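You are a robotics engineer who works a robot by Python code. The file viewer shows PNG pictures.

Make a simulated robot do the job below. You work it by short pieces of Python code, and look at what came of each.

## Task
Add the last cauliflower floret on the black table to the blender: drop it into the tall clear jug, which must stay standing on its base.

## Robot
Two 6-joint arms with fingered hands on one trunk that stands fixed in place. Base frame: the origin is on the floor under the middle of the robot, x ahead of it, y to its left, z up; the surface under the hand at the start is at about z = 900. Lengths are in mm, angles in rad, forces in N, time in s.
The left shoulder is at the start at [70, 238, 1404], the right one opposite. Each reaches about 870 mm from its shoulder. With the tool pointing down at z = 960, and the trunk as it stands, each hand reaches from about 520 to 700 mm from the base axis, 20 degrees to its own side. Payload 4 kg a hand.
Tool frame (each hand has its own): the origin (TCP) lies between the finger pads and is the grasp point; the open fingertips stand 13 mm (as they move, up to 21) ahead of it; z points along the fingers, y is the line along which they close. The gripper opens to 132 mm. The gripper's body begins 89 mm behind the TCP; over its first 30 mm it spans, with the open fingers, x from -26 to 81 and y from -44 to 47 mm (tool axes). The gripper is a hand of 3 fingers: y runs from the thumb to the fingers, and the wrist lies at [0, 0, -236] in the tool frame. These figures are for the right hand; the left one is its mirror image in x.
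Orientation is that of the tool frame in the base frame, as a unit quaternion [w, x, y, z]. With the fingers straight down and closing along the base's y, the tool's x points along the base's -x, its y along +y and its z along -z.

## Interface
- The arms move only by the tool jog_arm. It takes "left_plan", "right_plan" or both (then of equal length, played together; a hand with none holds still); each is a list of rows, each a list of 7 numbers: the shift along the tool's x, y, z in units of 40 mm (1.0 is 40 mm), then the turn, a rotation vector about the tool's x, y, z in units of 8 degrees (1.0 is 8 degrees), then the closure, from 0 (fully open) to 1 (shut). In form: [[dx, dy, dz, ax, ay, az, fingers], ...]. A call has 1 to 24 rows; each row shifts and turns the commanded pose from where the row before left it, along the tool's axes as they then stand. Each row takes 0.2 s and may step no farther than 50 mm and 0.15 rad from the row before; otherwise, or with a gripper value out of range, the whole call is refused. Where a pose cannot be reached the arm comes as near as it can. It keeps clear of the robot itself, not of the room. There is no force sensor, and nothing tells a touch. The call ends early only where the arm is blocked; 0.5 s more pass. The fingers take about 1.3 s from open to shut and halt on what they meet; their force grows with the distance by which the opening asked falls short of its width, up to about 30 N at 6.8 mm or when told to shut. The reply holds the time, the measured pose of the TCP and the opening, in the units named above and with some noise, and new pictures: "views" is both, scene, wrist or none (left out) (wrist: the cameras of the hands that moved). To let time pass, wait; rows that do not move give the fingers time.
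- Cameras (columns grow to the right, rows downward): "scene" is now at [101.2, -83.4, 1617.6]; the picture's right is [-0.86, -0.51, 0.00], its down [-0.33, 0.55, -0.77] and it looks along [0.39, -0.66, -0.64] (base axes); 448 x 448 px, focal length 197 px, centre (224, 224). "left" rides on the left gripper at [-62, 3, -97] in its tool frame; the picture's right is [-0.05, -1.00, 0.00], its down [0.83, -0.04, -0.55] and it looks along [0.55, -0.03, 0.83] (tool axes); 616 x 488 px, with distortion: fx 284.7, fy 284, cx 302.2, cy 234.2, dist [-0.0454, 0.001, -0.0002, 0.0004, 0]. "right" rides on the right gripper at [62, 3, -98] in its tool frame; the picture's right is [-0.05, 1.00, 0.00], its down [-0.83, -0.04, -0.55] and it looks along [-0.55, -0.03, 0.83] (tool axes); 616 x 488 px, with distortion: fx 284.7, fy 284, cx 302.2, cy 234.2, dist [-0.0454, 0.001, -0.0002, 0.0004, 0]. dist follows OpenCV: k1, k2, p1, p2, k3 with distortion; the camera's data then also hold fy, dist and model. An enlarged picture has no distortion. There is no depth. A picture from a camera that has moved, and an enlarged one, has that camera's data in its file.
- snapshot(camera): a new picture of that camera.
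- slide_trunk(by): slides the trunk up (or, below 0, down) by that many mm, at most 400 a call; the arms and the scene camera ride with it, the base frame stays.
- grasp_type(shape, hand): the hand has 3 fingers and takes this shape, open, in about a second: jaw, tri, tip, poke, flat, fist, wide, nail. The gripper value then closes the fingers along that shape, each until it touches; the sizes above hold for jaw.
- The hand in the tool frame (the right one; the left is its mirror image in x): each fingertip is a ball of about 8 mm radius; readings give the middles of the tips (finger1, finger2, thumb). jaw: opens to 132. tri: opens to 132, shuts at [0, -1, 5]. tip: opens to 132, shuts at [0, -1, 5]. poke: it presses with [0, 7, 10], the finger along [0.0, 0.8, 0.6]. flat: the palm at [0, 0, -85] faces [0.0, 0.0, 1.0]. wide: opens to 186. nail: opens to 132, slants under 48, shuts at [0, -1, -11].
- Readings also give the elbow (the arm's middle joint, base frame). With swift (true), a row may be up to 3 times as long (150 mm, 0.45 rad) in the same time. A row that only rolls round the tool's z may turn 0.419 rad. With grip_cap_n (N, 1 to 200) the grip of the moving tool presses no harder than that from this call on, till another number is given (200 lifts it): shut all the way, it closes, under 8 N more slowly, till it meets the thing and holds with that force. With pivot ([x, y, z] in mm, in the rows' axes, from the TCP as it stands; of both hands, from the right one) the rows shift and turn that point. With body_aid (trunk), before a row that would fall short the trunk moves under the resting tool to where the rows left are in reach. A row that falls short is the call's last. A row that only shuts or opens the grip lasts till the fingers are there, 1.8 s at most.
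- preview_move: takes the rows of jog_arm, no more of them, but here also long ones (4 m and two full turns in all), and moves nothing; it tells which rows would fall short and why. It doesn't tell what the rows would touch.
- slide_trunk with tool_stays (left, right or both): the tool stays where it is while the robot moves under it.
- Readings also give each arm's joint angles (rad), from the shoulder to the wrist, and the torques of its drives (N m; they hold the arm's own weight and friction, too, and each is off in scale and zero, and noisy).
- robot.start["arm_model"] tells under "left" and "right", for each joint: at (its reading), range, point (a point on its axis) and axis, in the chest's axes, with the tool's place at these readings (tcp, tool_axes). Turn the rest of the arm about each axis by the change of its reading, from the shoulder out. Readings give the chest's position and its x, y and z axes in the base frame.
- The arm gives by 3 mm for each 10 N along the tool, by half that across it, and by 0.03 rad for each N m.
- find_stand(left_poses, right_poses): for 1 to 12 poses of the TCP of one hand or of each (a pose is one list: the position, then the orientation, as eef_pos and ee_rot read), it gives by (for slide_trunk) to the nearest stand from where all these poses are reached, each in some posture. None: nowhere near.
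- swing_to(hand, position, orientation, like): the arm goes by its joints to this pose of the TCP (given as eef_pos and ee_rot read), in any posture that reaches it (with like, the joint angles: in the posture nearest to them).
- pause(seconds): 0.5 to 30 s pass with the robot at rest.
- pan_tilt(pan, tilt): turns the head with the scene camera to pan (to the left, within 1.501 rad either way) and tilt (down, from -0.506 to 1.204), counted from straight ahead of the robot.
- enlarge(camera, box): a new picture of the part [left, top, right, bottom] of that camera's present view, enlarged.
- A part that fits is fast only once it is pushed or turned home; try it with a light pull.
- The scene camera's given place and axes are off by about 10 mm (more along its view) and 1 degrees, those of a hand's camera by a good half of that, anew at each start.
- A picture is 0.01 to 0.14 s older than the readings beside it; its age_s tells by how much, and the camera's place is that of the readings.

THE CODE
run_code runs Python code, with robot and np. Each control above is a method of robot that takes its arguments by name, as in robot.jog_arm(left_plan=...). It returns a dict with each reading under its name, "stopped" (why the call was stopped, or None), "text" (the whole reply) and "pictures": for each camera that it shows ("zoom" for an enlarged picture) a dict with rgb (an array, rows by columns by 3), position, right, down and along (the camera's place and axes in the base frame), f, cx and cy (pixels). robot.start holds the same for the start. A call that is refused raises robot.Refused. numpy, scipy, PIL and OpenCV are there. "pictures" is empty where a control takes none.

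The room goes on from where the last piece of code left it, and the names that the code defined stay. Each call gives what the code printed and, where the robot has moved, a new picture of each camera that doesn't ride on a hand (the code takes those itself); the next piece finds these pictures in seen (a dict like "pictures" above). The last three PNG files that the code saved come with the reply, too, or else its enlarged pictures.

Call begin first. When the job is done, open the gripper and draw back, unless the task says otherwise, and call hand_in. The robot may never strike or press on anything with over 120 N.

Request:
begin()

```text
The code runs in /workdir/runs/start0.
time: 0.0
left_eef_pos: [323.9, 496.8, 1546.7]
left_ee_rot: [-0.002, 0.0, 1.0, 0.0]
left_gripper_width: 131.9
left_shape: jaw
left_fingertips: [[-11.3, 73.8, 5.2], [11.4, 74.0, 4.7], [0.0, -75.3, 4.6]]
left_joint angles: [0.246, 2.436, 0.0, 1.41, -0.738, 1.937, -1.682]
left_joint torques: [3.39, 9.85, 0.66, -3.06, -0.02, -0.08, 0.08]
left_elbow: [38.4, 444.7, 1648.7]
right_eef_pos: [322.6, -479.7, 1546.3]
right_ee_rot: [0.0, 0.0, 1.0, 0.0]
right_gripper_width: 131.7
right_shape: jaw
right_fingertips: [[11.8, 74.6, 5.7], [-11.8, 73.4, 4.9], [0.2, -75.5, 4.2]]
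right_joint angles: [0.26, 2.464, 0.0, 1.454, -0.7, 1.922, 1.492]
right_joint torques: [5.4, 6.77, -0.23, -4.03, 0.09, 0.05, -0.04]
right_elbow: [33.5, -436.3, 1654.6]
trunk travel left (down, up): [-850.0, 90.0]
chest position: [1.6, 0.0, 1404.2]
chest axes: [[1.0, 0.0, -0.0011], [0.0, 1.0, 0.0], [0.0011, 0.0, 1.0]]
head pan, tilt: [-1.035, 0.689]
at 0 s; pictures: scene
```

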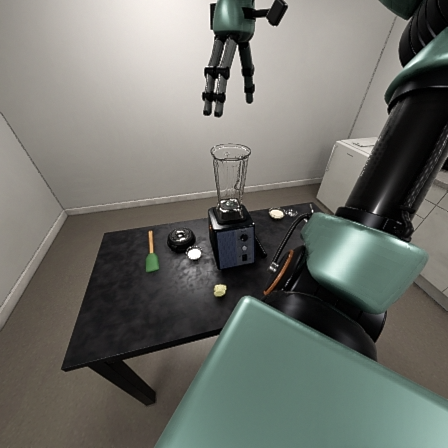

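```python
import json
from PIL import Image
print({k:(v if k not in ('pictures','text') else None) for k,v in robot.start.items()})
p=robot.start['pictures']['scene']
print({k:v for k,v in p.items() if k!='rgb'})
z=robot.enlarge(camera='scene',box=[130,130,320,320])
Image.fromarray(z['pictures']['zoom']['rgb']).save('z1.png')
print({k:v for k,v in z['pictures']['zoom'].items() if k!='rgb'}, z['pictures']['zoom']['rgb'].shape)
r=robot.snapshot(camera='right')
Image.fromarray(r['pictures']['right']['rgb']).save('r1.png')
print({k:v for k,v in r['pictures']['right'].items() if k!='rgb'})
l=robot.snapshot(camera='left')
Image.fromarray(l['pictures']['left']['rgb']).save('l1.png')
```

```text
{'stopped': None, 'text': None, 'time': 0.0, 'left_eef_pos': [323.9, 496.8, 1546.7], 'left_ee_rot': [-0.002, 0.0, 1.0, 0.0], 'left_gripper_width': 131.9, 'left_shape': 'jaw', 'left_fingertips': [[-11.3, 73.8, 5.2], [11.4, 74.0, 4.7], [0.0, -75.3, 4.6]], 'left_joint angles': [0.246, 2.436, 0.0, 1.41, -0.738, 1.937, -1.682], 'left_joint torques': [3.39, 9.85, 0.66, -3.06, -0.02, -0.08, 0.08], 'left_elbow': [38.4, 444.7, 1648.7], 'right_eef_pos': [322.6, -479.7, 1546.3], 'right_ee_rot': [0.0, 0.0, 1.0, 0.0], 'right_gripper_width': 131.7, 'right_shape': 'jaw', 'right_fingertips': [[11.8, 74.6, 5.7], [-11.8, 73.4, 4.9], [0.2, -75.5, 4.2]], 'right_joint angles': [0.26, 2.464, 0.0, 1.454, -0.7, 1.922, 1.492], 'right_joint torques': [5.4, 6.77, -0.23, -4.03, 0.09, 0.05, -0.04], 'right_elbow': [33.5, -436.3, 1654.6], 'trunk travel left (down, up)': [-850.0, 90.0], 'chest position': [1.6, 0.0, 1404.2], 'chest axes': [[1.0, 0.0, -0.0011], [0.0, 1.0, 0.0], [0.0011, 0.0, 1.0]], 'head pan, tilt': [-1.035, 0.689], 'pictures': None, 'arm_model': {'left': {'at': [0.24627, 2.43735, 0.0, 1.40988, -0.73793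, 1.93819, -1.68215], 'range': [[-1.15192, 2.96706], [-0.40143, 2.56563], [0.0, 0.0], [0.03491, 2.51327], [-2.86234, 2.86234], [-2.00713, 2.00713], [-3.00197, 3.00197]], 'point': [[68.5, 167.8, 0.5], [68.5, 237.6, 0.5], [50.5, 299.9, 71.6], [37.7, 445.2, 244.7], [121.1, 474.8, 301.7], [320.0, 497.0, 378.9], [320.1, 497.0, 323.9]], 'axis': [[0.0, -1.0, 0.0], [0.9696, 0.0, 0.2448], [0.0, 0.0, 0.0], [0.1585, 0.7621, -0.6278], [-0.9271, -0.1038, -0.3601], [-0.1112, 0.9938, -0.0002], [-0.0011, 0.0001, 1.0]], 'slides': [False, False, False, False, False, False, False], 'tcp': [320.3, 497.0, 142.6], 'tool_axes': [[-1.0, 0.0, -0.0011], [0.0, 1.0, -0.0001], [0.0011, -0.0001, -1.0]]}, 'right': {'at': [0.26005, 2.4651, 0.0, 1.45334, -0.70005, 1.92143, 1.49243], 'range': [[-1.15192, 2.96706], [-0.40143, 2.56563], [0.0, 0.0], [0.03491, 2.51327], [-2.86234, 2.86234], [-2.00713, 2.00713], [-3.00197, 3.00197]], 'point': [[68.5, -167.9, 0.5], [68.5, -237.7, 0.5], [49.1, -297.9, 72.9], [32.9, -438.4, 249.7], [118.0, -464.4, 306.0], [318.7, -480.2, 379.9], [318.8, -480.2, 324.9]], 'axis': [[0.0, -1.0, 0.0], [-0.9661, 0.0, -0.2582], [0.0, 0.0, 0.0], [-0.1616, 0.7797, 0.6049], [0.9359, -0.0734, 0.3446], [0.0781, 0.9969, 0.0002], [0.0013, 0.0001, -1.0]], 'slides': [False, False, False, False, False, False, False], 'tcp': [319.0, -480.1, 143.5], 'tool_axes': [[-1.0, -0.0003, -0.0013], [-0.0003, 1.0, 0.0001], [0.0013, 0.0001, -1.0]]}}}
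{'position': array([ 101.2,  -83.4, 1617.6]), 'right': array([-0.8598, -0.5106,  0.0009]), 'down': array([-0.3254,  0.5466, -0.7716]), 'along': array([ 0.3935, -0.6637, -0.6361]), 'f': 197.3, 'cx': 224.0, 'cy': 224.0, 'age_s': 0.049}
{'position': array([ 101.2,  -83.4, 1617.6]), 'right': array([-0.8598, -0.5106,  0.0009]), 'down': array([-0.3254,  0.5466, -0.7716]), 'along': array([ 0.3935, -0.6637, -0.6361]), 'f': 465.1, 'cx': 221.6, 'cy': 221.6, 'age_s': 0.049} (448, 448, 3)
{'position': array([ 259.8, -476.7, 1643.5]), 'right': array([ 5.130e-02,  9.987e-01, -1.000e-04]), 'down': array([ 0.8313, -0.0426,  0.5542]), 'along': array([ 0.5534, -0.0285, -0.8324]), 'f': 284.7, 'cx': 302.2, 'cy': 234.2, 'fy': 284.0, 'dist': array([-0.0454,  0.001 , -0.0002,  0.0004,  0.    ]), 'model': 'radial', 'age_s': 0.044}
at 0 s; pictures: z1.png, r1.png, l1.png
```

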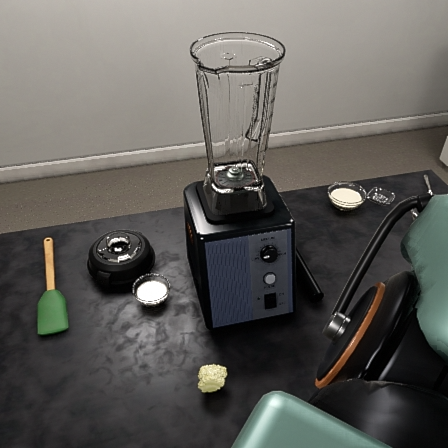

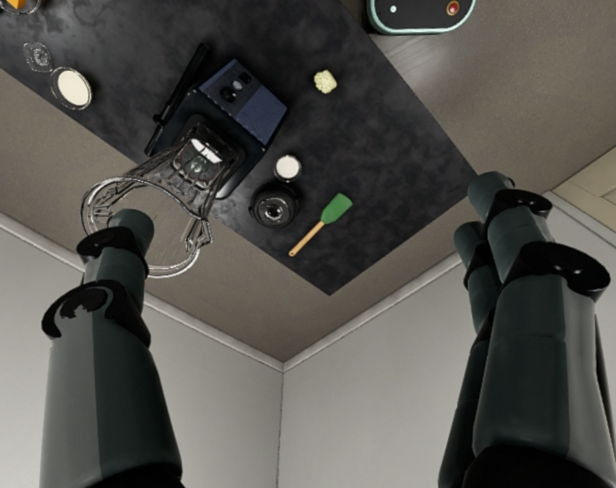

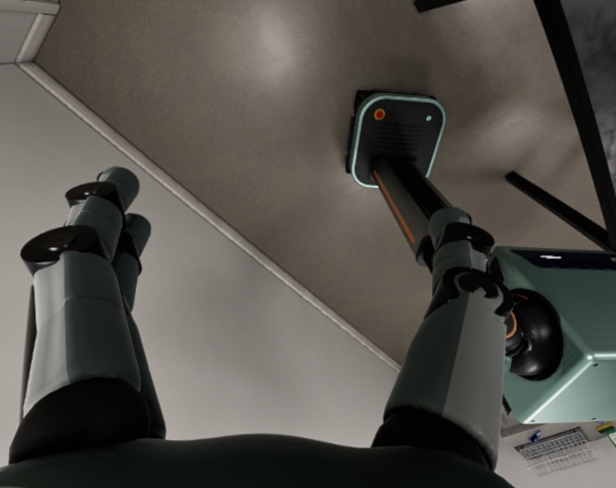

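```python
import cv2
from scipy.spatial.transform import Rotation as Rot
def ray(p,u,v):
    if 'dist' in p and p.get('dist') is not None:
        K=np.array([[p['f'],0,p['cx']],[0,p.get('fy',p['f']),p['cy']],[0,0,1]])
        x,y=cv2.undistortPoints(np.array([[[u,v]]],float),K,np.array(p['dist']))[0,0]
    else:
        x=(u-p['cx'])/p['f'];y=(v-p['cy'])/p.get('fy',p['f'])
    d=x*np.array(p['right'])+y*np.array(p['down'])+np.array(p['along'])
    return np.array(p['position'],float),d/np.linalg.norm(d)
def tri(*rs):
    A=np.zeros((3,3));b=np.zeros(3)
    for o,d in rs:
        M=np.eye(3)-np.outer(d,d);A+=M;b+=M@o
    X=np.linalg.solve(A,b)
    return X,[round(float(np.linalg.norm(np.cross(X-o,d))),1) for o,d in rs]
def onz(p,u,v,z):
    o,d=ray(p,u,v);return o+d*(z-o[2])/d[2]
def proj(p,X):
    X=np.array(X,float)-p['position']
    c=np.array([X@p['right'],X@p['down'],X@p['along']])
    x,y=c[0]/c[2],c[1]/c[2]
    if p.get('dist') is not None:
        k=p['dist'];r2=x*x+y*y;s=1+k[0]*r2+k[1]*r2*r2;x*=s;y*=s
    return np.array([p['cx']+p['f']*x,p['cy']+p.get('fy',p['f'])*y])
Z1=z['pictures']['zoom'];R1=r['pictures']['right']
print('floret',tri(ray(Z1,211,378),ray(R1,325,81)))
print('rim',tri(ray(Z1,238,50),ray(R1,142,227)))
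print('spat tip',tri(ray(Z1,48,240),ray(R1,292,254)))
print('cup',tri(ray(Z1,152,290),ray(R1,288,166)))
print('cup2',tri(ray(Z1,346,196),ray(R1,72,87)))
print('blade',tri(ray(Z1,235,173),ray(R1,199,164)))
def zoom(cam,box,name):
    z=robot.enlarge(camera=cam,box=box)['pictures']['zoom']
    Image.fromarray(z['rgb']).save(name);return z
Z2=zoom('right',[60,110,260,310],'z2.png')
Z3=zoom('right',[285,41,365,121],'z3.png')
Z4=zoom('scene',[185,130,275,220],'z4.png')
print(Z2['rgb'].shape)
```

```text
floret (array([ 323.91263383, -430.09784634,  955.65317356]), [1.8, 1.8])
rim (array([ 412.2810536 , -655.5947843 , 1389.81334147]), [1.8, 1.8])
spat tip (array([ 795.81772287, -533.98591467,  951.9178793 ]), [4.2, 4.2])
cup (array([ 508.3579388 , -523.11542492,  968.25138884]), [3.5, 3.5])
cup2 (array([ 294.86678808, -973.59577936,  981.85739583]), [0.9, 0.9])
blade (array([ 415.34756423, -658.14260641, 1183.63616778]), [0.5, 0.5])
(488, 616, 3)
at 0 s; pictures: z2.png, z3.png, z4.png
```

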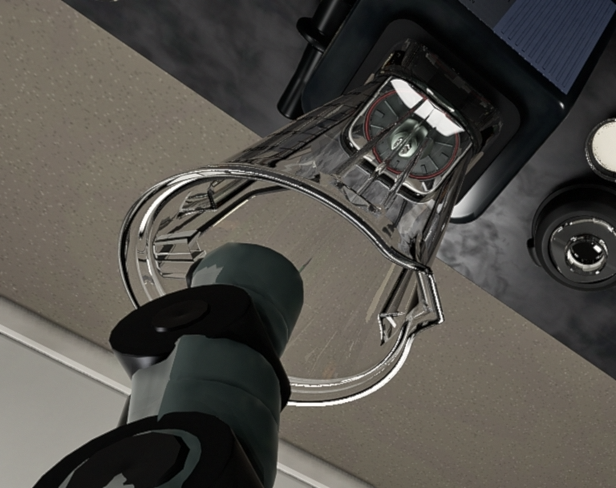

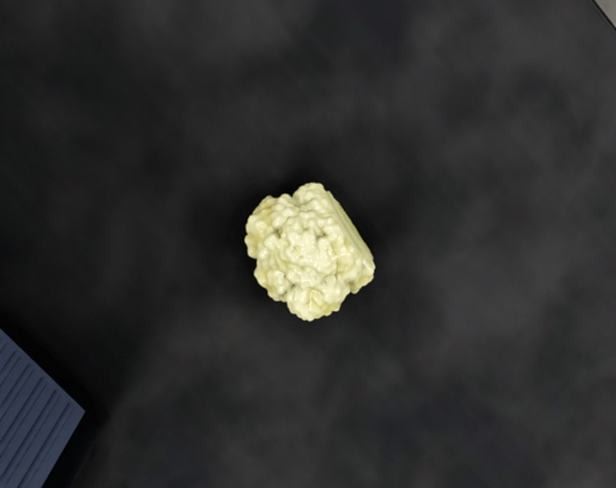

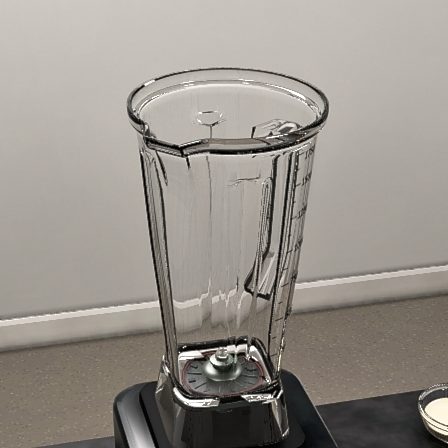

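```python
def q2R(q): return Rot.from_quat([q[1],q[2],q[3],q[0]])
def R2q(R):
    x=R.as_quat();return [x[3],x[0],x[1],x[2]]
state={'pos':np.array(robot.start['right_eef_pos']),'R':q2R(robot.start['right_ee_rot']),'g':0.0}
def rows_to(pos,R,g,step=30,astep=0.1,p0=None,R0=None):
    p0=state['pos'] if p0 is None else p0; R0=state['R'] if R0 is None else R0
    pos=np.array(pos,float)
    rv=(R0.inv()*R).as_rotvec()
    n=int(max(1,np.ceil(np.linalg.norm(pos-p0)/step),np.ceil(np.linalg.norm(rv)/astep)))
    rows=[];Rc=R0
    for i in range(n):
        d=Rc.inv().apply((pos-p0)/n)/40
        rows.append([*map(float,d),*map(float,rv/n/np.radians(8)),float(g)])
        Rc=Rc*Rot.from_rotvec(rv/n)
    return rows
def show(r):
    for k in ['stopped','time','right_eef_pos','right_ee_rot','right_gripper_width','right_fingertips','right_joint angles','right_joint torques','right_elbow','chest position']:
        print(k,r.get(k))
def go(pos,R=None,g=None,step=30,astep=0.1,**kw):
    R=state['R'] if R is None else R; g=state['g'] if g is None else g
    rows=rows_to(pos,R,g,step,astep)
    assert len(rows)<=24,len(rows)
    r=robot.jog_arm(right_plan=rows,**kw)
    state.update(pos=np.array(pos,float),R=R,g=g)
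    e=np.linalg.norm(np.array(r['right_eef_pos'])-pos)
    if r['stopped'] or e>5:
        print('!!',r['text']); state.update(pos=np.array(r['right_eef_pos']),R=q2R(r['right_ee_rot']))
    return r
def down(yaw): return Rot.from_euler('z',yaw,degrees=True)*q2R([0,0,1,0])
S0=robot.start['pictures']['scene']
for z_ in (900,935):
    print(z_,[onz(S0,*c,z_).round() for c in [(63,367),(104,233),(315,203),(220,330)]],[onz(R1,*c,z_).round() for c in [(330,294),(478,172),(345,8)]])
    print('blender front',onz(Z1,212,332,z_).round(),onz(Z1,295,313,z_).round())
print(tri(ray(S0,104,233),ray(R1,330,294)))
print('front top corners',tri(ray(Z1,200,238),ray(R1,266,144)),tri(ray(Z1,293,223),ray(R1,198,89)))
print('front bottom corner',tri(ray(Z1,212,330),ray(R1,288,108)))
for yaw in (0,33,-57):
  print(yaw,robot.preview_move(right_plan=rows_to([324,-430,1300],down(yaw),0,step=200,astep=1)+rows_to([324,-430,940],down(yaw),0,step=100,p0=np.array([324,-430,1300.]),R0=down(yaw)))['text'])
print(robot.preview_move(right_plan=rows_to([412,-655,1450],down(33),0,step=200,astep=1))['text'])
```

```text
900 [array([617.,   6., 900.]), array([1064., -434.,  900.]), array([  142., -1324.,   900.]), array([ 262., -329.,  900.])] [array([1023., -414.,  900.]), array([571.,  -3., 900.]), array([ 190., -384.,  900.])]
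blender front [ 394. -542.  900.] [ 278. -664.  900.]
935 [array([592.,   2., 935.]), array([1017., -417.,  935.]), array([  140., -1264.,   935.]), array([ 255., -317.,  935.])] [array([ 987., -417.,  935.]), array([556., -25., 935.]), array([ 193., -388.,  935.])]
blender front [ 379. -519.  935.] [ 269. -635.  935.]
(array([ 992.53166646, -413.6095794 ,  942.03070373]), [9.8, 9.8])
front top corners (array([ 410.54045189, -548.22329051, 1122.19846089]), [5.7, 5.7]) (array([ 304.16783915, -652.54558304, 1126.08542308]), [2.6, 2.6])
front bottom corner (array([ 375.20486999, -514.73296768,  948.66382726]), [1.0, 1.0])
0 right hand would fall short: row 2, 3, 4, 5, 6 (row 2: joint 5 at its end (1 is at the shoulder); short by 81.0 mm and 0.0 rad; another posture of the arm reaches the last pose; with body_aid the robot looks for a place from which the rows are in reach)
right fingertips at the last pose, as now bent (base frame): [[310.0, -356.0, 936.0], [334.0, -356.0, 936.0], [322.0, -505.0, 937.0]]
33 right hand would fall short: row 2, 3, 4, 5, 6 (row 2: joint 5 at its end (1 is at the shoulder); short by 81.0 mm and 0.192 rad; another posture of the arm reaches the last pose; with body_aid the robot looks for a place from which the rows are in reach)
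right fingertips at the last pose, as now bent (base frame): [[272.0, -375.0, 936.0], [292.0, -362.0, 936.0], [363.0, -493.0, 937.0]]
-57 right hand would fall short: row 2, 3, 4, 5, 6 (row 2: joint 5 at its end (1 is at the shoulder); short by 84.0 mm and 0.332 rad; another posture of the arm reaches the last pose; with body_aid the robot looks for a place from which the rows are in reach)
right fingertips at the last pose, as now bent (base frame): [[378.0, -380.0, 936.0], [391.0, -400.0, 936.0], [259.0, -471.0, 937.0]]
every row is in reach
right fingertips at the last pose, as now bent (base frame): [[360.0, -600.0, 1446.0], [380.0, -587.0, 1446.0], [451.0, -718.0, 1447.0]]
at 0 s; pictures: scene
```

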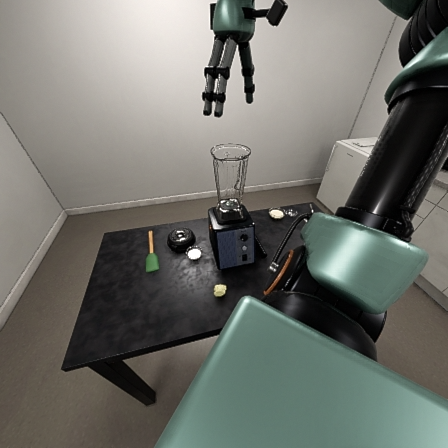

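```python
from scipy.optimize import least_squares
M=robot.start['arm_model']['right']
def fk(q,pts=False):
    R=Rot.identity();t=np.zeros(3);P=[]
    for i in range(7):
        a=np.array(M['axis'][i]);p=np.array(M['point'][i])
        P.append(R.apply(p)+t)
        if np.linalg.norm(a)<.5: continue
        Ri=Rot.from_rotvec(a/np.linalg.norm(a)*(q[i]-M['at'][i]))
        t=R.apply(p-Ri.apply(p))+t;R=R*Ri
    T=R.apply(M['tcp'])+t;RT=R*Rot.from_matrix(np.array(M['tool_axes']).T)
    return (T,RT,np.array(P)) if pts else (T,RT)
idx=[0,1,3,4,5,6]
def ik(pos,R,q0,chest=np.array([1.6,0,1404.2])):
    def f(x):
        q=np.zeros(7);q[idx]=x;T,RT=fk(q)
        return np.r_[T+chest-pos,200*(RT.inv()*R).as_rotvec()]
    s=least_squares(f,np.array(q0)[idx]);q=np.zeros(7);q[idx]=s.x
    return q,np.linalg.norm(s.fun)
for xy in ([324,-430],[340,-470],[412,-655]):
  q=np.array(M['at'])
  for zz in range(1550,900,-50):
    q,e=ik(np.array([*xy,zz]),down(0),q)
    print(xy,zz,q.round(2),round(e,1),(fk(q,True)[2][3]+[1.6,0,1404]).round())
```

```text
[324, -430] 1550 [ 0.26  2.58  0.    1.55 -0.57  1.86  1.56] 0.0 [  29. -410. 1673.]
[324, -430] 1500 [ 0.32  2.45  0.    1.72 -0.66  1.78  1.67] 0.0 [  20. -441. 1649.]
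[324, -430] 1450 [ 0.38  2.29  0.    1.87 -0.79  1.74  1.8 ] 0.0 [  20. -479. 1612.]
[324, -430] 1400 [ 0.45  2.05  0.    2.   -0.96  1.79  1.96] 0.0 [  34. -523. 1550.]
[324, -430] 1350 [ 0.61  1.57  0.    2.09 -1.23  2.11  2.19] 4.8 [  95. -558. 1422.]
[324, -430] 1300 [ 0.45  1.57  0.    2.14 -1.31  2.02  2.19] 20.9 [  97. -558. 1418.]
[324, -430] 1250 [ 0.28  1.57  0.    2.17 -1.4   1.92  2.19] 31.7 [  99. -558. 1413.]
[324, -430] 1200 [ 0.1   1.57  0.    2.18 -1.5   1.8   2.19] 37.2 [ 100. -558. 1408.]
[324, -430] 1150 [-0.07  1.57  0.    2.18 -1.6   1.65  2.19] 37.6 [ 100. -558. 1402.]
[324, -430] 1100 [-0.25  1.57  0.    2.17 -1.7   1.49  2.18] 33.1 [  99. -558. 1397.]
[324, -430] 1050 [-0.41  1.57  0.    2.14 -1.79  1.32  2.18] 23.8 [  98. -558. 1392.]
[324, -430] 1000 [-0.57  1.57  0.    2.11 -1.88  1.12  2.18] 9.5 [  95. -558. 1388.]
[324, -430] 950 [-0.48  1.19  0.    2.03 -2.12  1.3   2.01] 0.0 [  42. -535. 1285.]
[340, -470] 1550 [ 0.19  2.52  0.    1.42 -0.65  1.89  1.48] 0.0 [  50. -424. 1666.]
[340, -470] 1500 [ 0.26  2.4   0.    1.6  -0.74  1.81  1.59] 0.0 [  39. -455. 1640.]
[340, -470] 1450 [ 0.32  2.23  0.    1.75 -0.87  1.78  1.71] 0.0 [  36. -491. 1601.]
[340, -470] 1400 [ 0.41  1.99  0.    1.87 -1.05  1.84  1.86] 0.0 [  45. -530. 1537.]
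[340, -470] 1350 [ 0.58  1.57  0.    1.96 -1.32  2.13  2.03] 6.1 [  95. -558. 1421.]
[340, -470] 1300 [ 0.43  1.57  0.    1.98 -1.38  2.04  2.02] 22.3 [  97. -558. 1417.]
[340, -470] 1250 [ 0.26  1.57  0.    2.01 -1.45  1.93  2.02] 33.2 [  99. -558. 1412.]
[340, -470] 1200 [ 0.1   1.57  0.    2.02 -1.52  1.8   2.02] 38.8 [ 100. -558. 1407.]
[340, -470] 1150 [-0.07  1.57  0.    2.02 -1.59  1.66  2.02] 39.2 [ 100. -558. 1402.]
[340, -470] 1100 [-0.23  1.57  0.    2.01 -1.66  1.49  2.02] 34.6 [  99. -558. 1398.]
[340, -470] 1050 [-0.39  1.57  0.    1.99 -1.73  1.31  2.02] 25.2 [  98. -558. 1393.]
[340, -470] 1000 [-0.55  1.57  0.    1.97 -1.79  1.11  2.02] 10.8 [  96. -558. 1389.]
[340, -470] 950 [-0.45  1.24  0.    1.9  -2.03  1.25  1.9 ] 0.0 [  52. -541. 1298.]
[412, -655] 1550 [-0.6   2.46  0.    0.19 -0.66  2.07  0.76] 15.8 [ 235. -439. 1593.]
[412, -655] 1500 [-0.5   2.4   0.    0.45 -0.69  1.95  0.86] 0.0 [ 210. -454. 1597.]
[412, -655] 1450 [-0.32  2.3   0.    0.8  -0.81  1.79  1.01] 0.0 [ 166. -476. 1598.]
[412, -655] 1400 [-0.24  2.2   0.    1.   -0.91  1.69  1.11] 0.0 [ 143. -497. 1581.]
[412, -655] 1350 [-0.19  2.1   0.    1.13 -1.02  1.61  1.19] 0.0 [ 129. -515. 1557.]
[412, -655] 1300 [-0.16  1.99  0.    1.22 -1.12  1.56  1.25] 0.0 [ 121. -531. 1528.]
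[412, -655] 1250 [-0.17  1.89  0.    1.28 -1.22  1.5   1.3 ] 0.0 [ 116. -542. 1498.]
[412, -655] 1200 [-0.22  1.82  0.    1.31 -1.28  1.42  1.32] 0.0 [ 116. -549. 1474.]
[412, -655] 1150 [-0.35  1.8   0.    1.32 -1.26  1.29  1.31] 0.0 [ 124. -550. 1464.]
[412, -655] 1100 [-0.57  1.86  0.    1.29 -1.13  1.1   1.27] 0.0 [ 145. -544. 1467.]
[412, -655] 1050 [-0.83  1.96  0.    1.24 -0.91  0.91  1.18] 0.0 [ 180. -534. 1465.]
[412, -655] 1000 [-1.09  2.07  0.    1.16 -0.63  0.76  1.03] 0.0 [ 219. -520. 1448.]
[412, -655] 950 [-1.36  2.17  0.    1.04 -0.28  0.68  0.84] 0.0 [ 254. -502. 1414.]
at 0 s; pictures: none, as the robot has not moved
```

```python
def snap(cam,name):
    p=robot.snapshot(camera=cam)['pictures'][cam]
    Image.fromarray(p['rgb']).save(name);return p
r=go([322,-425,1490],down(0));show(r)
R2=snap('right','r2.png')
r=robot.slide_trunk(by=-200);show(r)
state['pos']=np.array(r['right_eef_pos'])
R3=snap('right','r3.png')
```

```text
stopped None
time 1.8
right_eef_pos [319.5, -426.8, 1491.7]
right_ee_rot [-0.001, 0.0, 1.0, 0.0]
right_gripper_width 131.7
right_fingertips [[11.8, 74.6, 5.7], [-11.8, 73.4, 4.9], [0.2, -75.5, 4.2]]
right_joint angles [0.354, 2.428, 0.0, 1.766, -0.677, 1.775, 1.702]
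right_joint torques [4.97, 5.42, -0.5, -4.19, 0.05, 0.1, -0.01]
right_elbow [15.3, -448.5, 1640.8]
chest position [1.6, 0.2, 1404.2]
stopped None
time 4.7
right_eef_pos [320.8, -425.9, 1292.6]
right_ee_rot [-0.001, 0.0, 1.0, 0.0]
right_gripper_width 131.7
right_fingertips [[11.8, 74.6, 5.7], [-11.8, 73.4, 4.9], [0.2, -75.5, 4.2]]
right_joint angles [0.351, 2.429, 0.0, 1.765, -0.677, 1.775, 1.7]
right_joint torques [5.23, 5.36, -0.42, -4.07, -0.01, 0.04, -0.01]
right_elbow [14.7, -448.5, 1443.4]
chest position [1.0, 0.8, 1204.5]
at 5 s; pictures: scene, r2.png, r3.png
```

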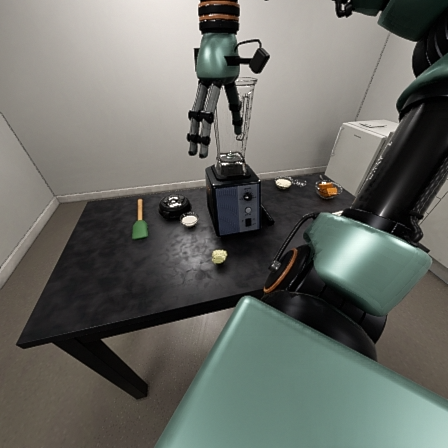

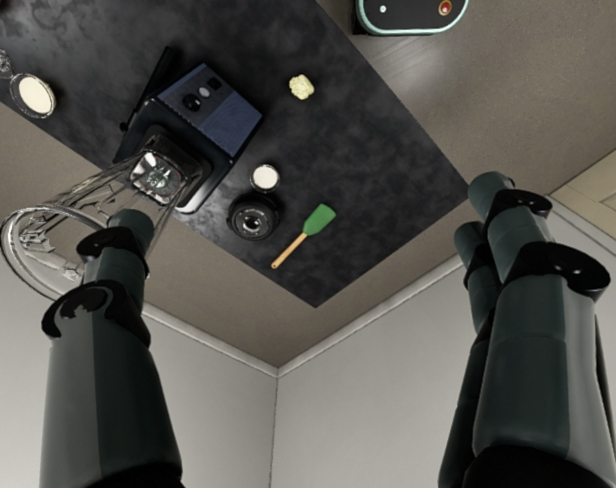

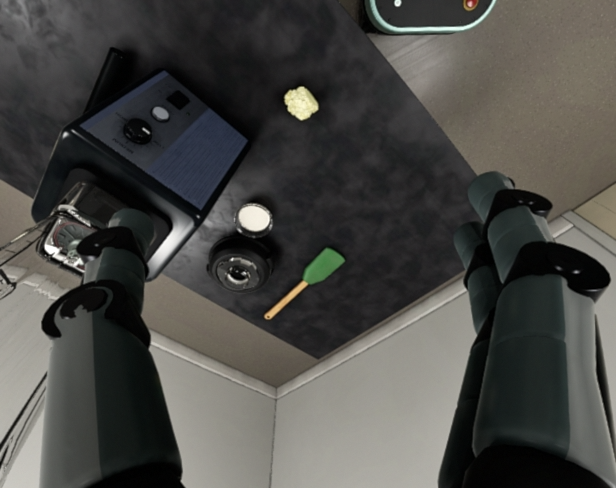

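```python
S3=seen['scene']
print('floret',tri(ray(R1,325,81),ray(R2,301.5,87),ray(R3,301,103),ray(S3,219,257),ray(Z1,211,378)))
print('table corner',tri(ray(R1,330,294),ray(R2,315,307),ray(R3,318,358),ray(S3,87,201),ray(S0,104,233)))
print('spat',tri(ray(R1,292,254),ray(R2,274,266),ray(R3,268,316),ray(Z1,48,240)))
print('blender corner',tri(ray(R1,288,108),ray(R2,263,116),ray(R3,249,142)))
r=go([322,-425,1292],down(-45));show(r)
r=robot.slide_trunk(by=-200);show(r)
state['pos']=np.array(r['right_eef_pos'])
R4=snap('right','r4.png')
u,v=proj(R4,[324,-430,945]);print(u,v)
Z5=zoom('right',[int(u-60),int(v-60),int(u+60),int(v+60)],'z5.png')
S4=robot.snapshot(camera='scene')['pictures']['scene']
u,v=proj(S4,[324,-430,945]);print(u,v)
Z6=zoom('scene',[int(u-35),int(v-35),int(u+35),int(v+35)],'z6.png')
```

```text
floret (array([ 324.09253442, -429.335319  ,  949.76233469]), [1.7, 0.8, 1.6, 2.7, 4.1])
table corner (array([1000.06146691, -415.11699043,  930.15068268]), [6.0, 5.7, 13.3, 10.3, 14.2])
spat (array([ 800.52046462, -535.67179972,  938.7492104 ]), [0.8, 0.5, 10.5, 10.4])
blender corner (array([ 378.74934286, -515.68729747,  931.67087213]), [1.7, 1.2, 1.0])
stopped None
time 6.7
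right_eef_pos [321.3, -426.1, 1291.9]
right_ee_rot [-0.002, 0.384, 0.923, 0.002]
right_gripper_width 131.7
right_fingertips [[11.8, 74.6, 5.7], [-11.8, 73.4, 4.9], [0.2, -75.5, 4.2]]
right_joint angles [0.349, 2.428, 0.0, 1.766, -0.675, 1.77, 2.489]
right_joint torques [3.95, 6.28, -0.54, -4.93, 0.18, 0.12, -0.04]
right_elbow [13.3, -450.7, 1442.9]
chest position [0.9, 0.7, 1204.5]
stopped None
time 9.7
right_eef_pos [320.9, -426.2, 1092.2]
right_ee_rot [-0.002, 0.382, 0.924, 0.001]
right_gripper_width 131.7
right_fingertips [[11.8, 74.6, 5.7], [-11.8, 73.4, 4.9], [0.2, -75.5, 4.2]]
right_joint angles [0.347, 2.431, 0.0, 1.761, -0.674, 1.772, 2.484]
right_joint torques [5.32, 5.67, -0.62, -4.39, -0.03, -0.04, 0.01]
right_elbow [15.0, -447.9, 1241.2]
chest position [0.9, -0.9, 1004.2]
303.07454838210833 141.87079868340788
217.85840416685912 203.24626621925353
at 10 s; pictures: scene, r4.png, z5.png, z6.png
```

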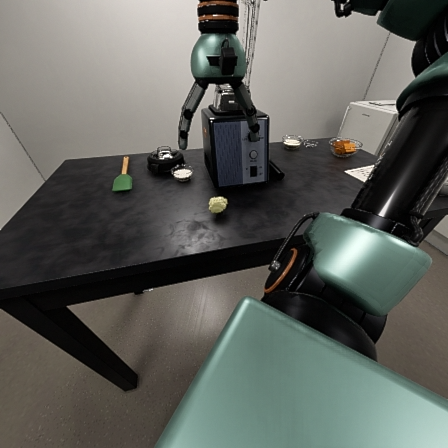

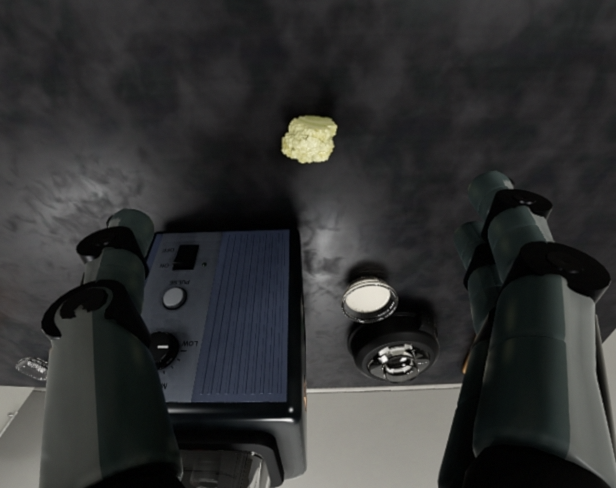

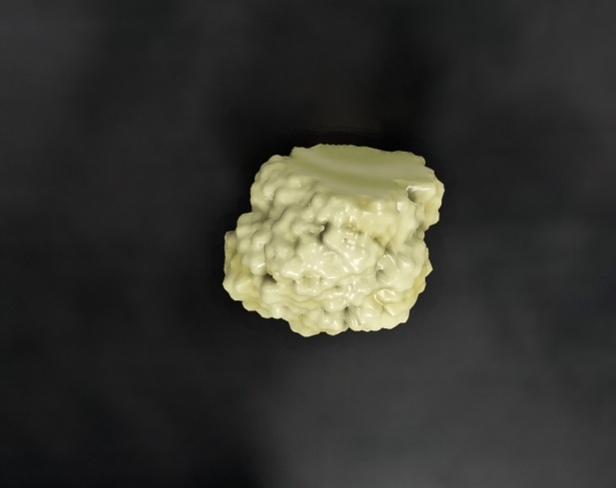

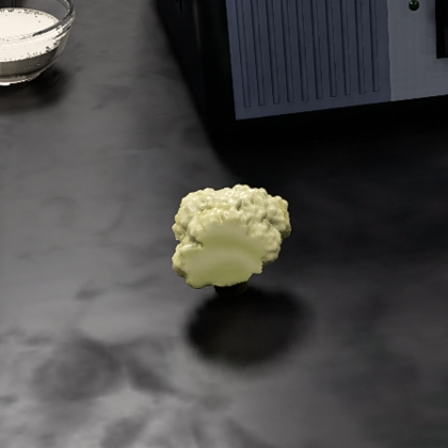

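```python
def blob(p):
    a=p['rgb'].astype(int)
    m=((a[...,1]>70)&(a[...,1]-a[...,2]>18)).astype(np.uint8)
    m=cv2.morphologyEx(m,cv2.MORPH_CLOSE,np.ones((7,7)))
    n,l,s,c=cv2.connectedComponentsWithStats(m)
    i=1+np.argmax(s[1:,4]);return c[i],s[i]
for p in (Z3,Z5,Z6): print(blob(p),p['f'],p['position'])
X,e=tri(*[ray(p,*blob(p)[0]) for p in (Z3,Z5,Z6)]);print(X,e)
print(tri(*[ray(p,*blob(p)[0]) for p in (Z5,Z6)]))
for p in (Z3,Z5,Z6):
    d=(X-p['position'])@p['along'];print(blob(p)[1][2:4]*d/p['f'])
o,d=ray(Z6,232,297);t=((X-o)[:2]@d[:2])/(d[:2]@d[:2]);print('stem base',o+t*d)
o,d=ray(Z6,245,325);t=((X-o)[:2]@d[:2])/(d[:2]@d[:2]);print('shadow centre',o+t*d)
print('blender corner',tri(ray(R1,288,108),ray(R2,263,116),ray(R3,249,142),ray(R4,298,229)))
print('spat',tri(ray(S0,151,232),ray(S3,140,200),ray(S4,126,157)))
print('corner',tri(ray(S0,104,233),ray(S3,87,201),ray(S4,65,160)))
print('floret scene only',tri(ray(Z1,211,378),ray(S3,219,257),ray(Z6,232,235)))
```

```text
(array([307.2952242 , 251.22800616]), array([  244,   182,   132,   140, 12333], dtype=int32)) 1652.3 [ 259.8 -476.7 1643.5]
(array([334.52981974, 238.72649547]), array([  222,   144,   223,   193, 33451], dtype=int32)) 1131.9 [ 278.2 -380.  1189.8]
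(array([227.32836132, 233.91582351]), array([ 172,  184,  119,  104, 9587], dtype=int32)) 1262.5 [ 100.6  -83.3 1217.7]
[ 325.47336826 -427.85890433  941.36026195] [1.9, 3.2, 1.5]
(array([ 324.95706429, -425.81766495,  943.39745299]), [2.1, 2.1])
[49.48404534 52.48307839]
[48.10316694 41.63188888]
[46.46706645 40.6098732 ]
stem base [ 323.17372197 -429.33805044  911.10669743]
shadow centre [ 318.82167582 -432.02137777  896.63665523]
blender corner (array([ 383.64610898, -515.98013452,  918.45691584]), [4.4, 2.5, 1.7, 7.8])
spat (array([ 826.90304265, -550.25763831,  925.39006397]), [2.9, 1.0, 1.9])
corner (array([1053.68124378, -428.53302406,  909.74931259]), [2.0, 2.4, 2.0])
floret scene only (array([ 332.90268516, -442.95855848,  929.32961414]), [1.6, 1.5, 1.5])
at 10 s; pictures: none, as the robot has not moved
```

```python
r=go([325,-428,1092],down(-45),g=0.3);show(r)
r=robot.slide_trunk(by=-100);show(r)
state['pos']=np.array(r['right_eef_pos'])
R5=snap('right','r5.png')
print(blob(R5))
S5=robot.snapshot(camera='scene')['pictures']['scene']
u,v=proj(S5,[325,-428,965]);print(u,v)
Z7=zoom('scene',[int(u-50),int(v-50),int(u+50),int(v+50)],'z7.png')
```

```text
stopped None
time 10.4
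right_eef_pos [325.1, -427.5, 1091.0]
right_ee_rot [-0.002, 0.382, 0.924, 0.001]
right_gripper_width 107.8
right_fingertips [[11.6, 57.9, 4.8], [-11.7, 57.4, 5.4], [-0.8, -59.9, 4.4]]
right_joint angles [0.333, 2.433, 0.0, 1.752, -0.674, 1.765, 2.477]
right_joint torques [4.92, 6.33, -0.42, -4.51, 0.05, 0.03, 0.0]
right_elbow [18.4, -446.0, 1241.1]
chest position [1.2, -0.9, 1004.2]
stopped None
time 12.2
right_eef_pos [325.6, -427.5, 991.3]
right_ee_rot [-0.002, 0.382, 0.924, 0.001]
right_gripper_width 89.9
right_fingertips [[11.2, 54.4, 4.6], [-12.0, 54.0, 3.9], [-0.8, -55.3, 4.4]]
right_joint angles [0.333, 2.436, 0.0, 1.751, -0.672, 1.766, 2.475]
right_joint torques [5.58, 5.6, -0.15, -4.32, -0.05, -0.04, -0.02]
right_elbow [21.2, -446.8, 1144.6]
chest position [0.4, -0.5, 904.2]
(array([310.34059233, 179.05117596]), array([ 268,  145,   84,   69, 4592], dtype=int32))
215.83449805718416 155.57994148932136
at 12 s; pictures: scene, r5.png, z7.png
```

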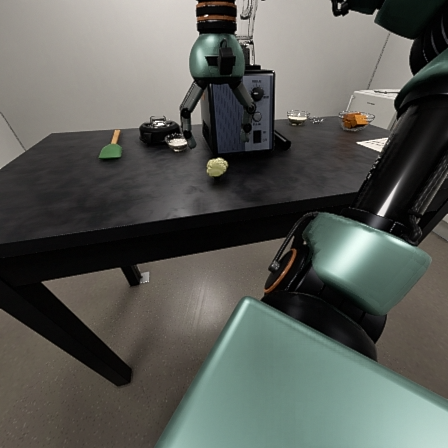

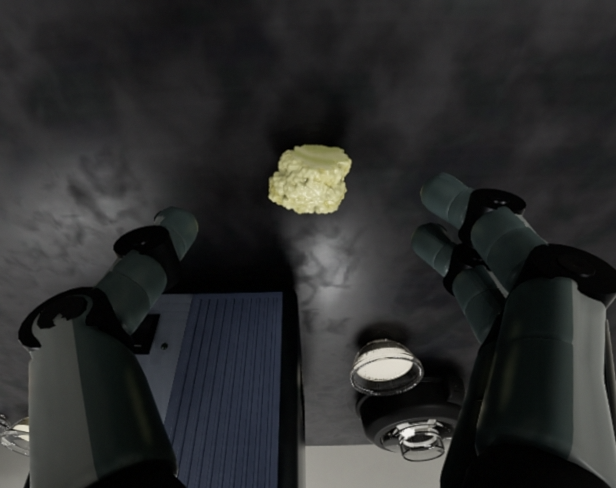

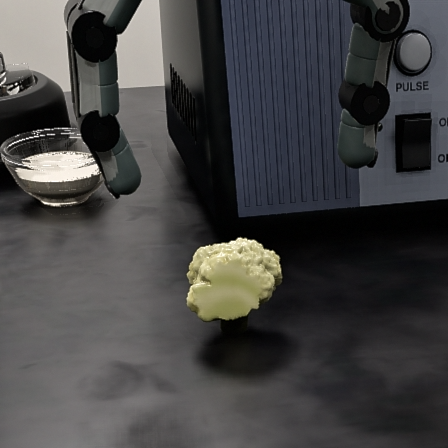

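```python
print(tri(*[ray(p,*blob(p)[0]) for p in (Z5,R5,Z3)]))
X,e=tri(*[ray(p,*blob(p)[0]) for p in (Z5,R5,Z7,Z6)]);print(X,e)
tp=np.array(r['right_eef_pos']);Rr=q2R(r['right_ee_rot'])
for f in r['right_fingertips']: print(proj(Z7,tp+Rr.apply(f)),proj(R5,tp+Rr.apply(f)))
o,d=ray(Z7,234,333);t=((X-o)[:2]@d[:2])/(d[:2]@d[:2]);print('stem base',o+t*d)
r=go([326,-427,955],down(-45),g=0.3,step=12);show(r)
R6=snap('right','r6.png')
print(blob(R6))
S6=robot.snapshot(camera='scene')['pictures']['scene']
u,v=proj(S6,[325,-428,950]);print(u,v)
Z8=zoom('scene',[int(u-45),int(v-45),int(u+45),int(v+45)],'z8.png')
print(tri(*[ray(p,*blob(p)[0]) for p in (Z5,R5,R6)]))
```

```text
(array([ 328.01983401, -427.63323785,  931.8866068 ]), [1.3, 1.4, 2.7])
[ 325.02102056 -425.8732917   941.78318776] [2.3, 2.1, 2.4, 2.4]
[107.18989139 197.38196944] [442.71631206 194.99479444]
[101.99473419 178.86532388] [430.87183417 243.62515084]
[340.50818574 168.71006485] [177.34189012 232.54197089]
stem base [ 322.52524193 -427.48326496  911.4066745 ]
stopped None
time 13.4
right_eef_pos [324.9, -427.5, 956.1]
right_ee_rot [-0.001, 0.382, 0.924, 0.002]
right_gripper_width 89.9
right_fingertips [[11.2, 54.4, 4.6], [-12.0, 54.0, 3.9], [-0.8, -55.3, 4.4]]
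right_joint angles [0.372, 2.316, 0.0, 1.859, -0.764, 1.74, 2.571]
right_joint torques [5.12, 6.63, -0.54, -3.98, 0.11, 0.07, -0.05]
right_elbow [18.8, -474.7, 1116.0]
chest position [0.6, -0.8, 904.2]
(array([312.74724784, 206.86373103]), array([ 261,  165,  102,   85, 6722], dtype=int32))
215.9897731370464 162.4883669142181
(array([ 329.79122124, -426.97751575,  930.45338307]), [0.4, 0.6, 0.9])
at 13 s; pictures: scene, r6.png, z8.png
```

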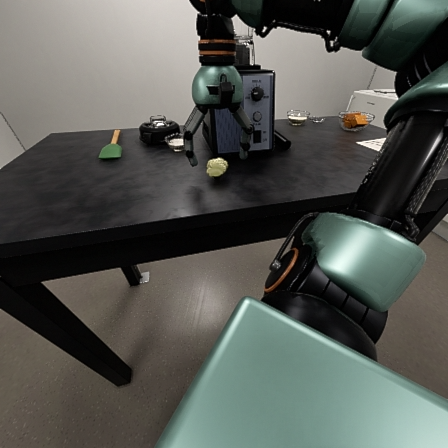

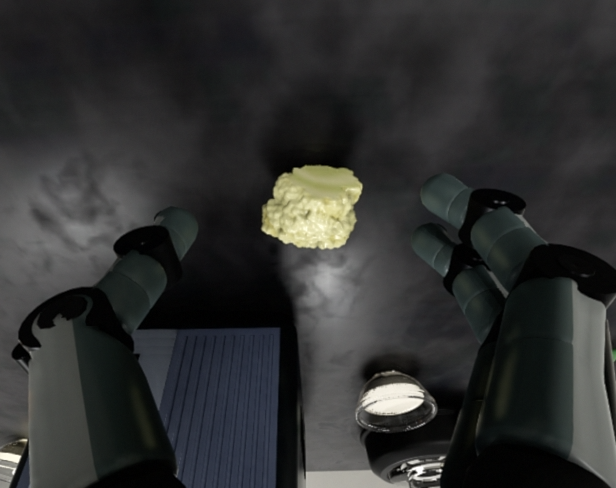

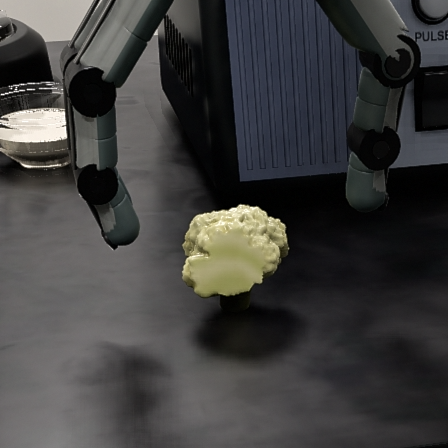

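```python
r=go([329,-426.5,935],down(-45),g=0.3,step=8);show(r)
Z9=zoom('scene',[int(u-45),int(v-45),int(u+45),int(v+45)],'z9.png')
r=robot.jog_arm(right_plan=[[0,0,0,0,0,0,0.5]]);state['g']=0.5;show(r)
R7=snap('right','r7.png')
Z10=zoom('scene',[int(u-45),int(v-45),int(u+45),int(v+45)],'z10.png')
```

```text
stopped None
time 14.3
right_eef_pos [327.0, -425.2, 934.8]
right_ee_rot [-0.001, 0.382, 0.924, 0.002]
right_gripper_width 89.9
right_fingertips [[11.2, 54.4, 4.6], [-12.0, 54.0, 3.9], [-0.8, -55.3, 4.4]]
right_joint angles [0.377, 2.253, 0.0, 1.909, -0.817, 1.724, 2.62]
right_joint torques [5.83, 6.53, -0.22, -4.18, 0.05, 0.05, -0.02]
right_elbow [21.6, -485.4, 1102.5]
chest position [0.6, -0.7, 904.2]
stopped None
time 15.9
right_eef_pos [327.1, -425.6, 934.3]
right_ee_rot [-0.001, 0.382, 0.924, 0.002]
right_gripper_width 65.5
right_fingertips [[11.3, 41.0, 4.2], [-11.8, 41.0, 4.8], [0.9, -42.3, 3.6]]
right_joint angles [0.377, 2.25, 0.0, 1.909, -0.819, 1.724, 2.621]
right_joint torques [5.26, 6.56, -0.56, -3.59, 0.05, 0.06, -0.05]
right_elbow [25.0, -483.9, 1102.3]
chest position [0.6, -0.6, 904.2]
at 16 s; pictures: scene, z9.png, r7.png, z10.png
```

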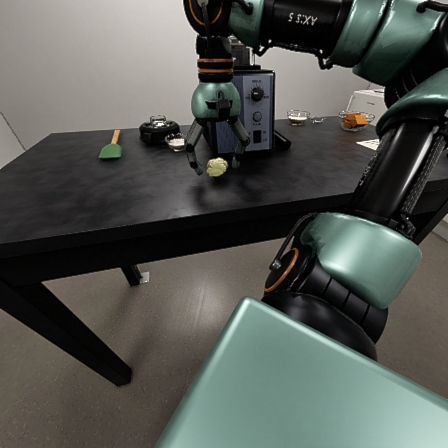

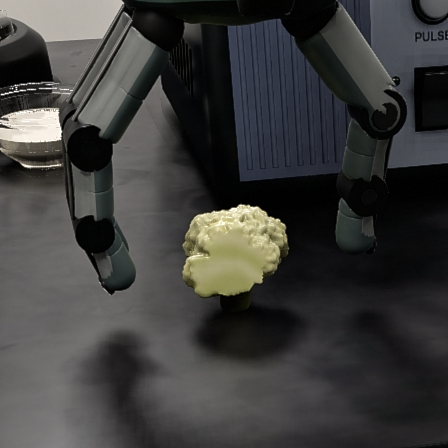

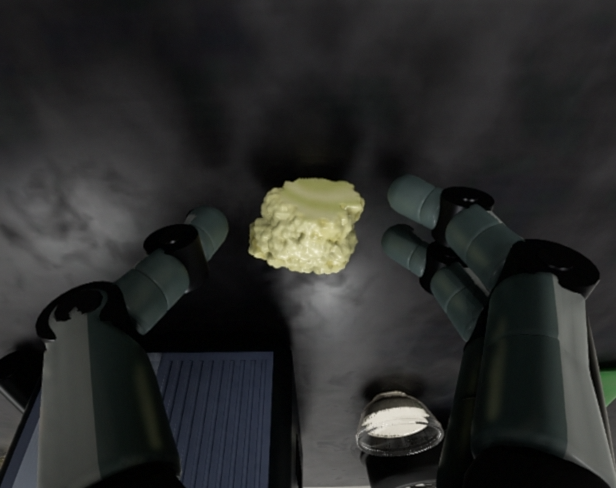

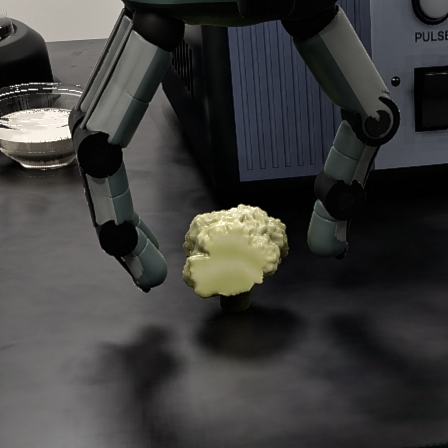

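```python
r=robot.jog_arm(right_plan=[[-1.5/40,0,2/40,0,0,0,0.5]])
r=robot.jog_arm(right_plan=[[0,0,0,0,0,0,1.0]],grip_cap_n=7.5);state['g']=1.0
r=robot.pause(seconds=1.0);show(r)
state['pos']=np.array(r['right_eef_pos'])
R8=snap('right','r8.png')
r=go(state['pos']+[0,0,32],step=8);show(r)
R9=snap('right','r9.png')
Z11=zoom('scene',[int(u-45),int(v-55),int(u+45),int(v+35)],'z11.png')
```

```text
stopped None
time 19.0
right_eef_pos [329.9, -427.3, 933.2]
right_ee_rot [-0.001, 0.382, 0.924, 0.002]
right_gripper_width 40.6
right_fingertips [[11.8, 28.6, 5.4], [-11.9, 27.5, 5.2], [-0.2, -28.6, 3.7]]
right_joint angles [0.374, 2.246, 0.0, 1.908, -0.824, 1.723, 2.621]
right_joint torques [4.71, 6.5, -0.61, -3.78, 0.0, 0.03, -0.04]
right_elbow [23.1, -486.9, 1102.1]
chest position [0.5, -0.5, 904.2]
stopped None
time 20.2
right_eef_pos [327.8, -427.0, 964.6]
right_ee_rot [-0.002, 0.382, 0.924, 0.001]
right_gripper_width 35.0
right_fingertips [[12.0, 26.7, 4.8], [-11.8, 25.2, 4.9], [0.0, -25.3, 4.5]]
right_joint angles [0.346, 2.36, 0.0, 1.826, -0.733, 1.731, 2.536]
right_joint torques [4.66, 6.33, -0.47, -4.49, 0.08, 0.03, -0.05]
right_elbow [22.6, -463.8, 1128.1]
chest position [0.6, -0.5, 904.2]
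at 20 s; pictures: scene, r8.png, r9.png, z11.png
```

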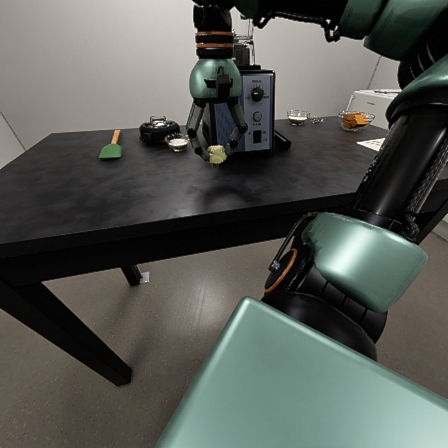

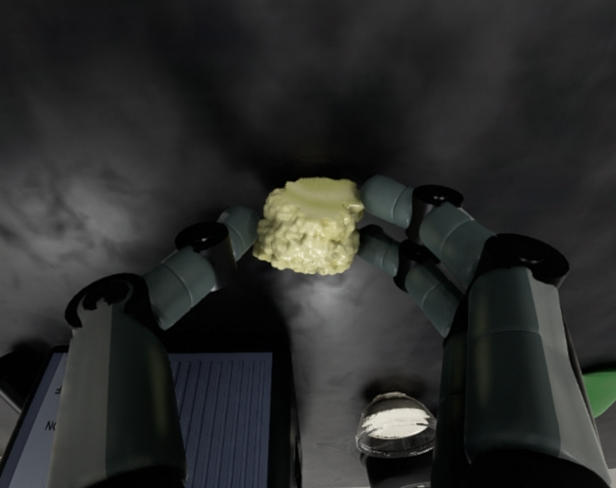

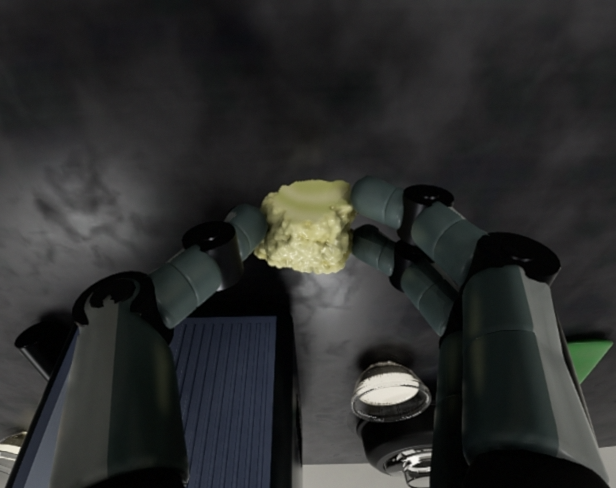

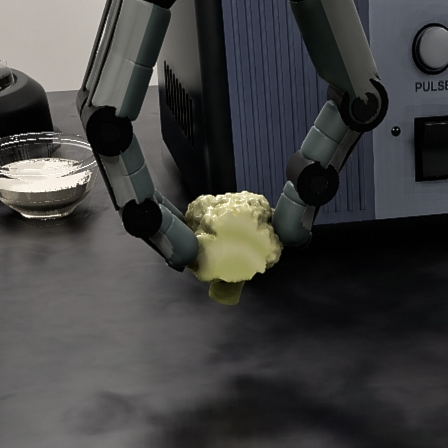

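```python
for i in range(2):
    r=robot.pause(seconds=1.5);print(r['right_gripper_width'],r['right_fingertips'])
R10=snap('right','r10.png')
print(blob(R9),blob(R10))
Z12=zoom('right',[220,150,400,300],'z12.png')
```

```text
35.0 [[12.0, 26.7, 4.8], [-11.8, 25.2, 4.9], [0.0, -25.3, 4.5]]
35.0 [[12.0, 26.7, 4.8], [-11.8, 25.2, 4.9], [0.0, -25.3, 4.5]]
(array([307.60479781, 226.66552433]), array([ 254,  179,  100,   95, 7295], dtype=int32)) (array([307.59040439, 226.67649075]), array([ 254,  179,  100,   95, 7295], dtype=int32))
at 23 s; pictures: scene, r10.png, z12.png
```

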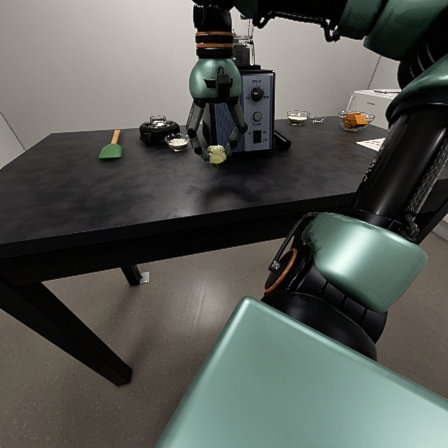

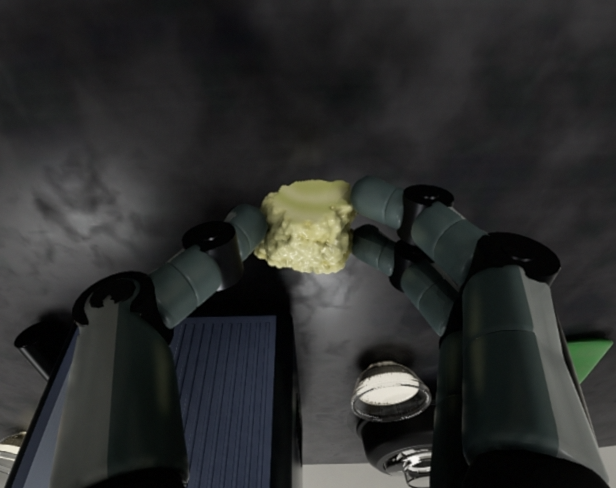

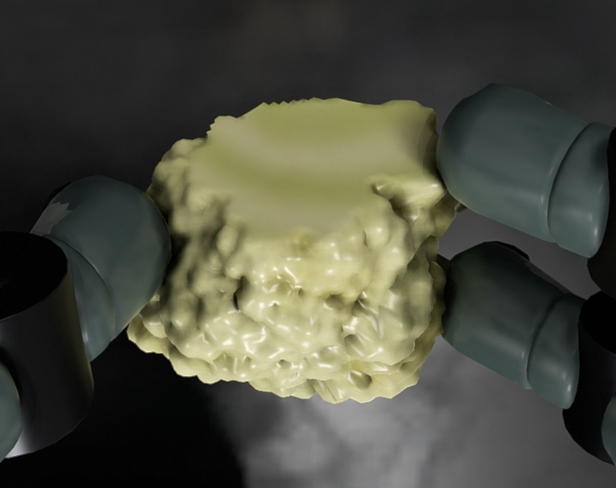

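```python
r=robot.slide_trunk(by=260);print(r['right_gripper_width'],r['right_eef_pos'],r['stopped'])
if r['right_gripper_width']>25:
    r=robot.slide_trunk(by=260);show(r)
state['pos']=np.array(r['right_eef_pos'])
R11=snap('right','r11.png')
print(blob(R11))
S7=robot.snapshot(camera='scene')['pictures']['scene']
u,v=proj(S7,[412,-655,1380]);print(u,v)
Z13=zoom('scene',[int(u-45),int(v-55),int(u+45),int(v+35)],'z13.png')
```

```text
35.6 [329.5, -429.7, 1222.3] None
stopped None
time 30.6
right_eef_pos [329.7, -427.9, 1482.5]
right_ee_rot [-0.001, 0.382, 0.924, 0.002]
right_gripper_width 35.6
right_fingertips [[12.5, 24.9, 4.5], [-11.8, 25.2, 4.9], [0.0, -25.3, 4.5]]
right_joint angles [0.342, 2.365, 0.0, 1.822, -0.73, 1.73, 2.532]
right_joint torques [4.44, 6.58, -0.44, -4.49, 0.22, 0.11, -0.09]
right_elbow [21.5, -462.0, 1649.2]
chest position [1.6, 0.4, 1423.3]
(array([307.61459914, 227.3267559 ]), array([ 254,  180,   99,   96, 7247], dtype=int32))
231.2868678562148 159.97344783068206
at 31 s; pictures: scene, r11.png, z13.png
```

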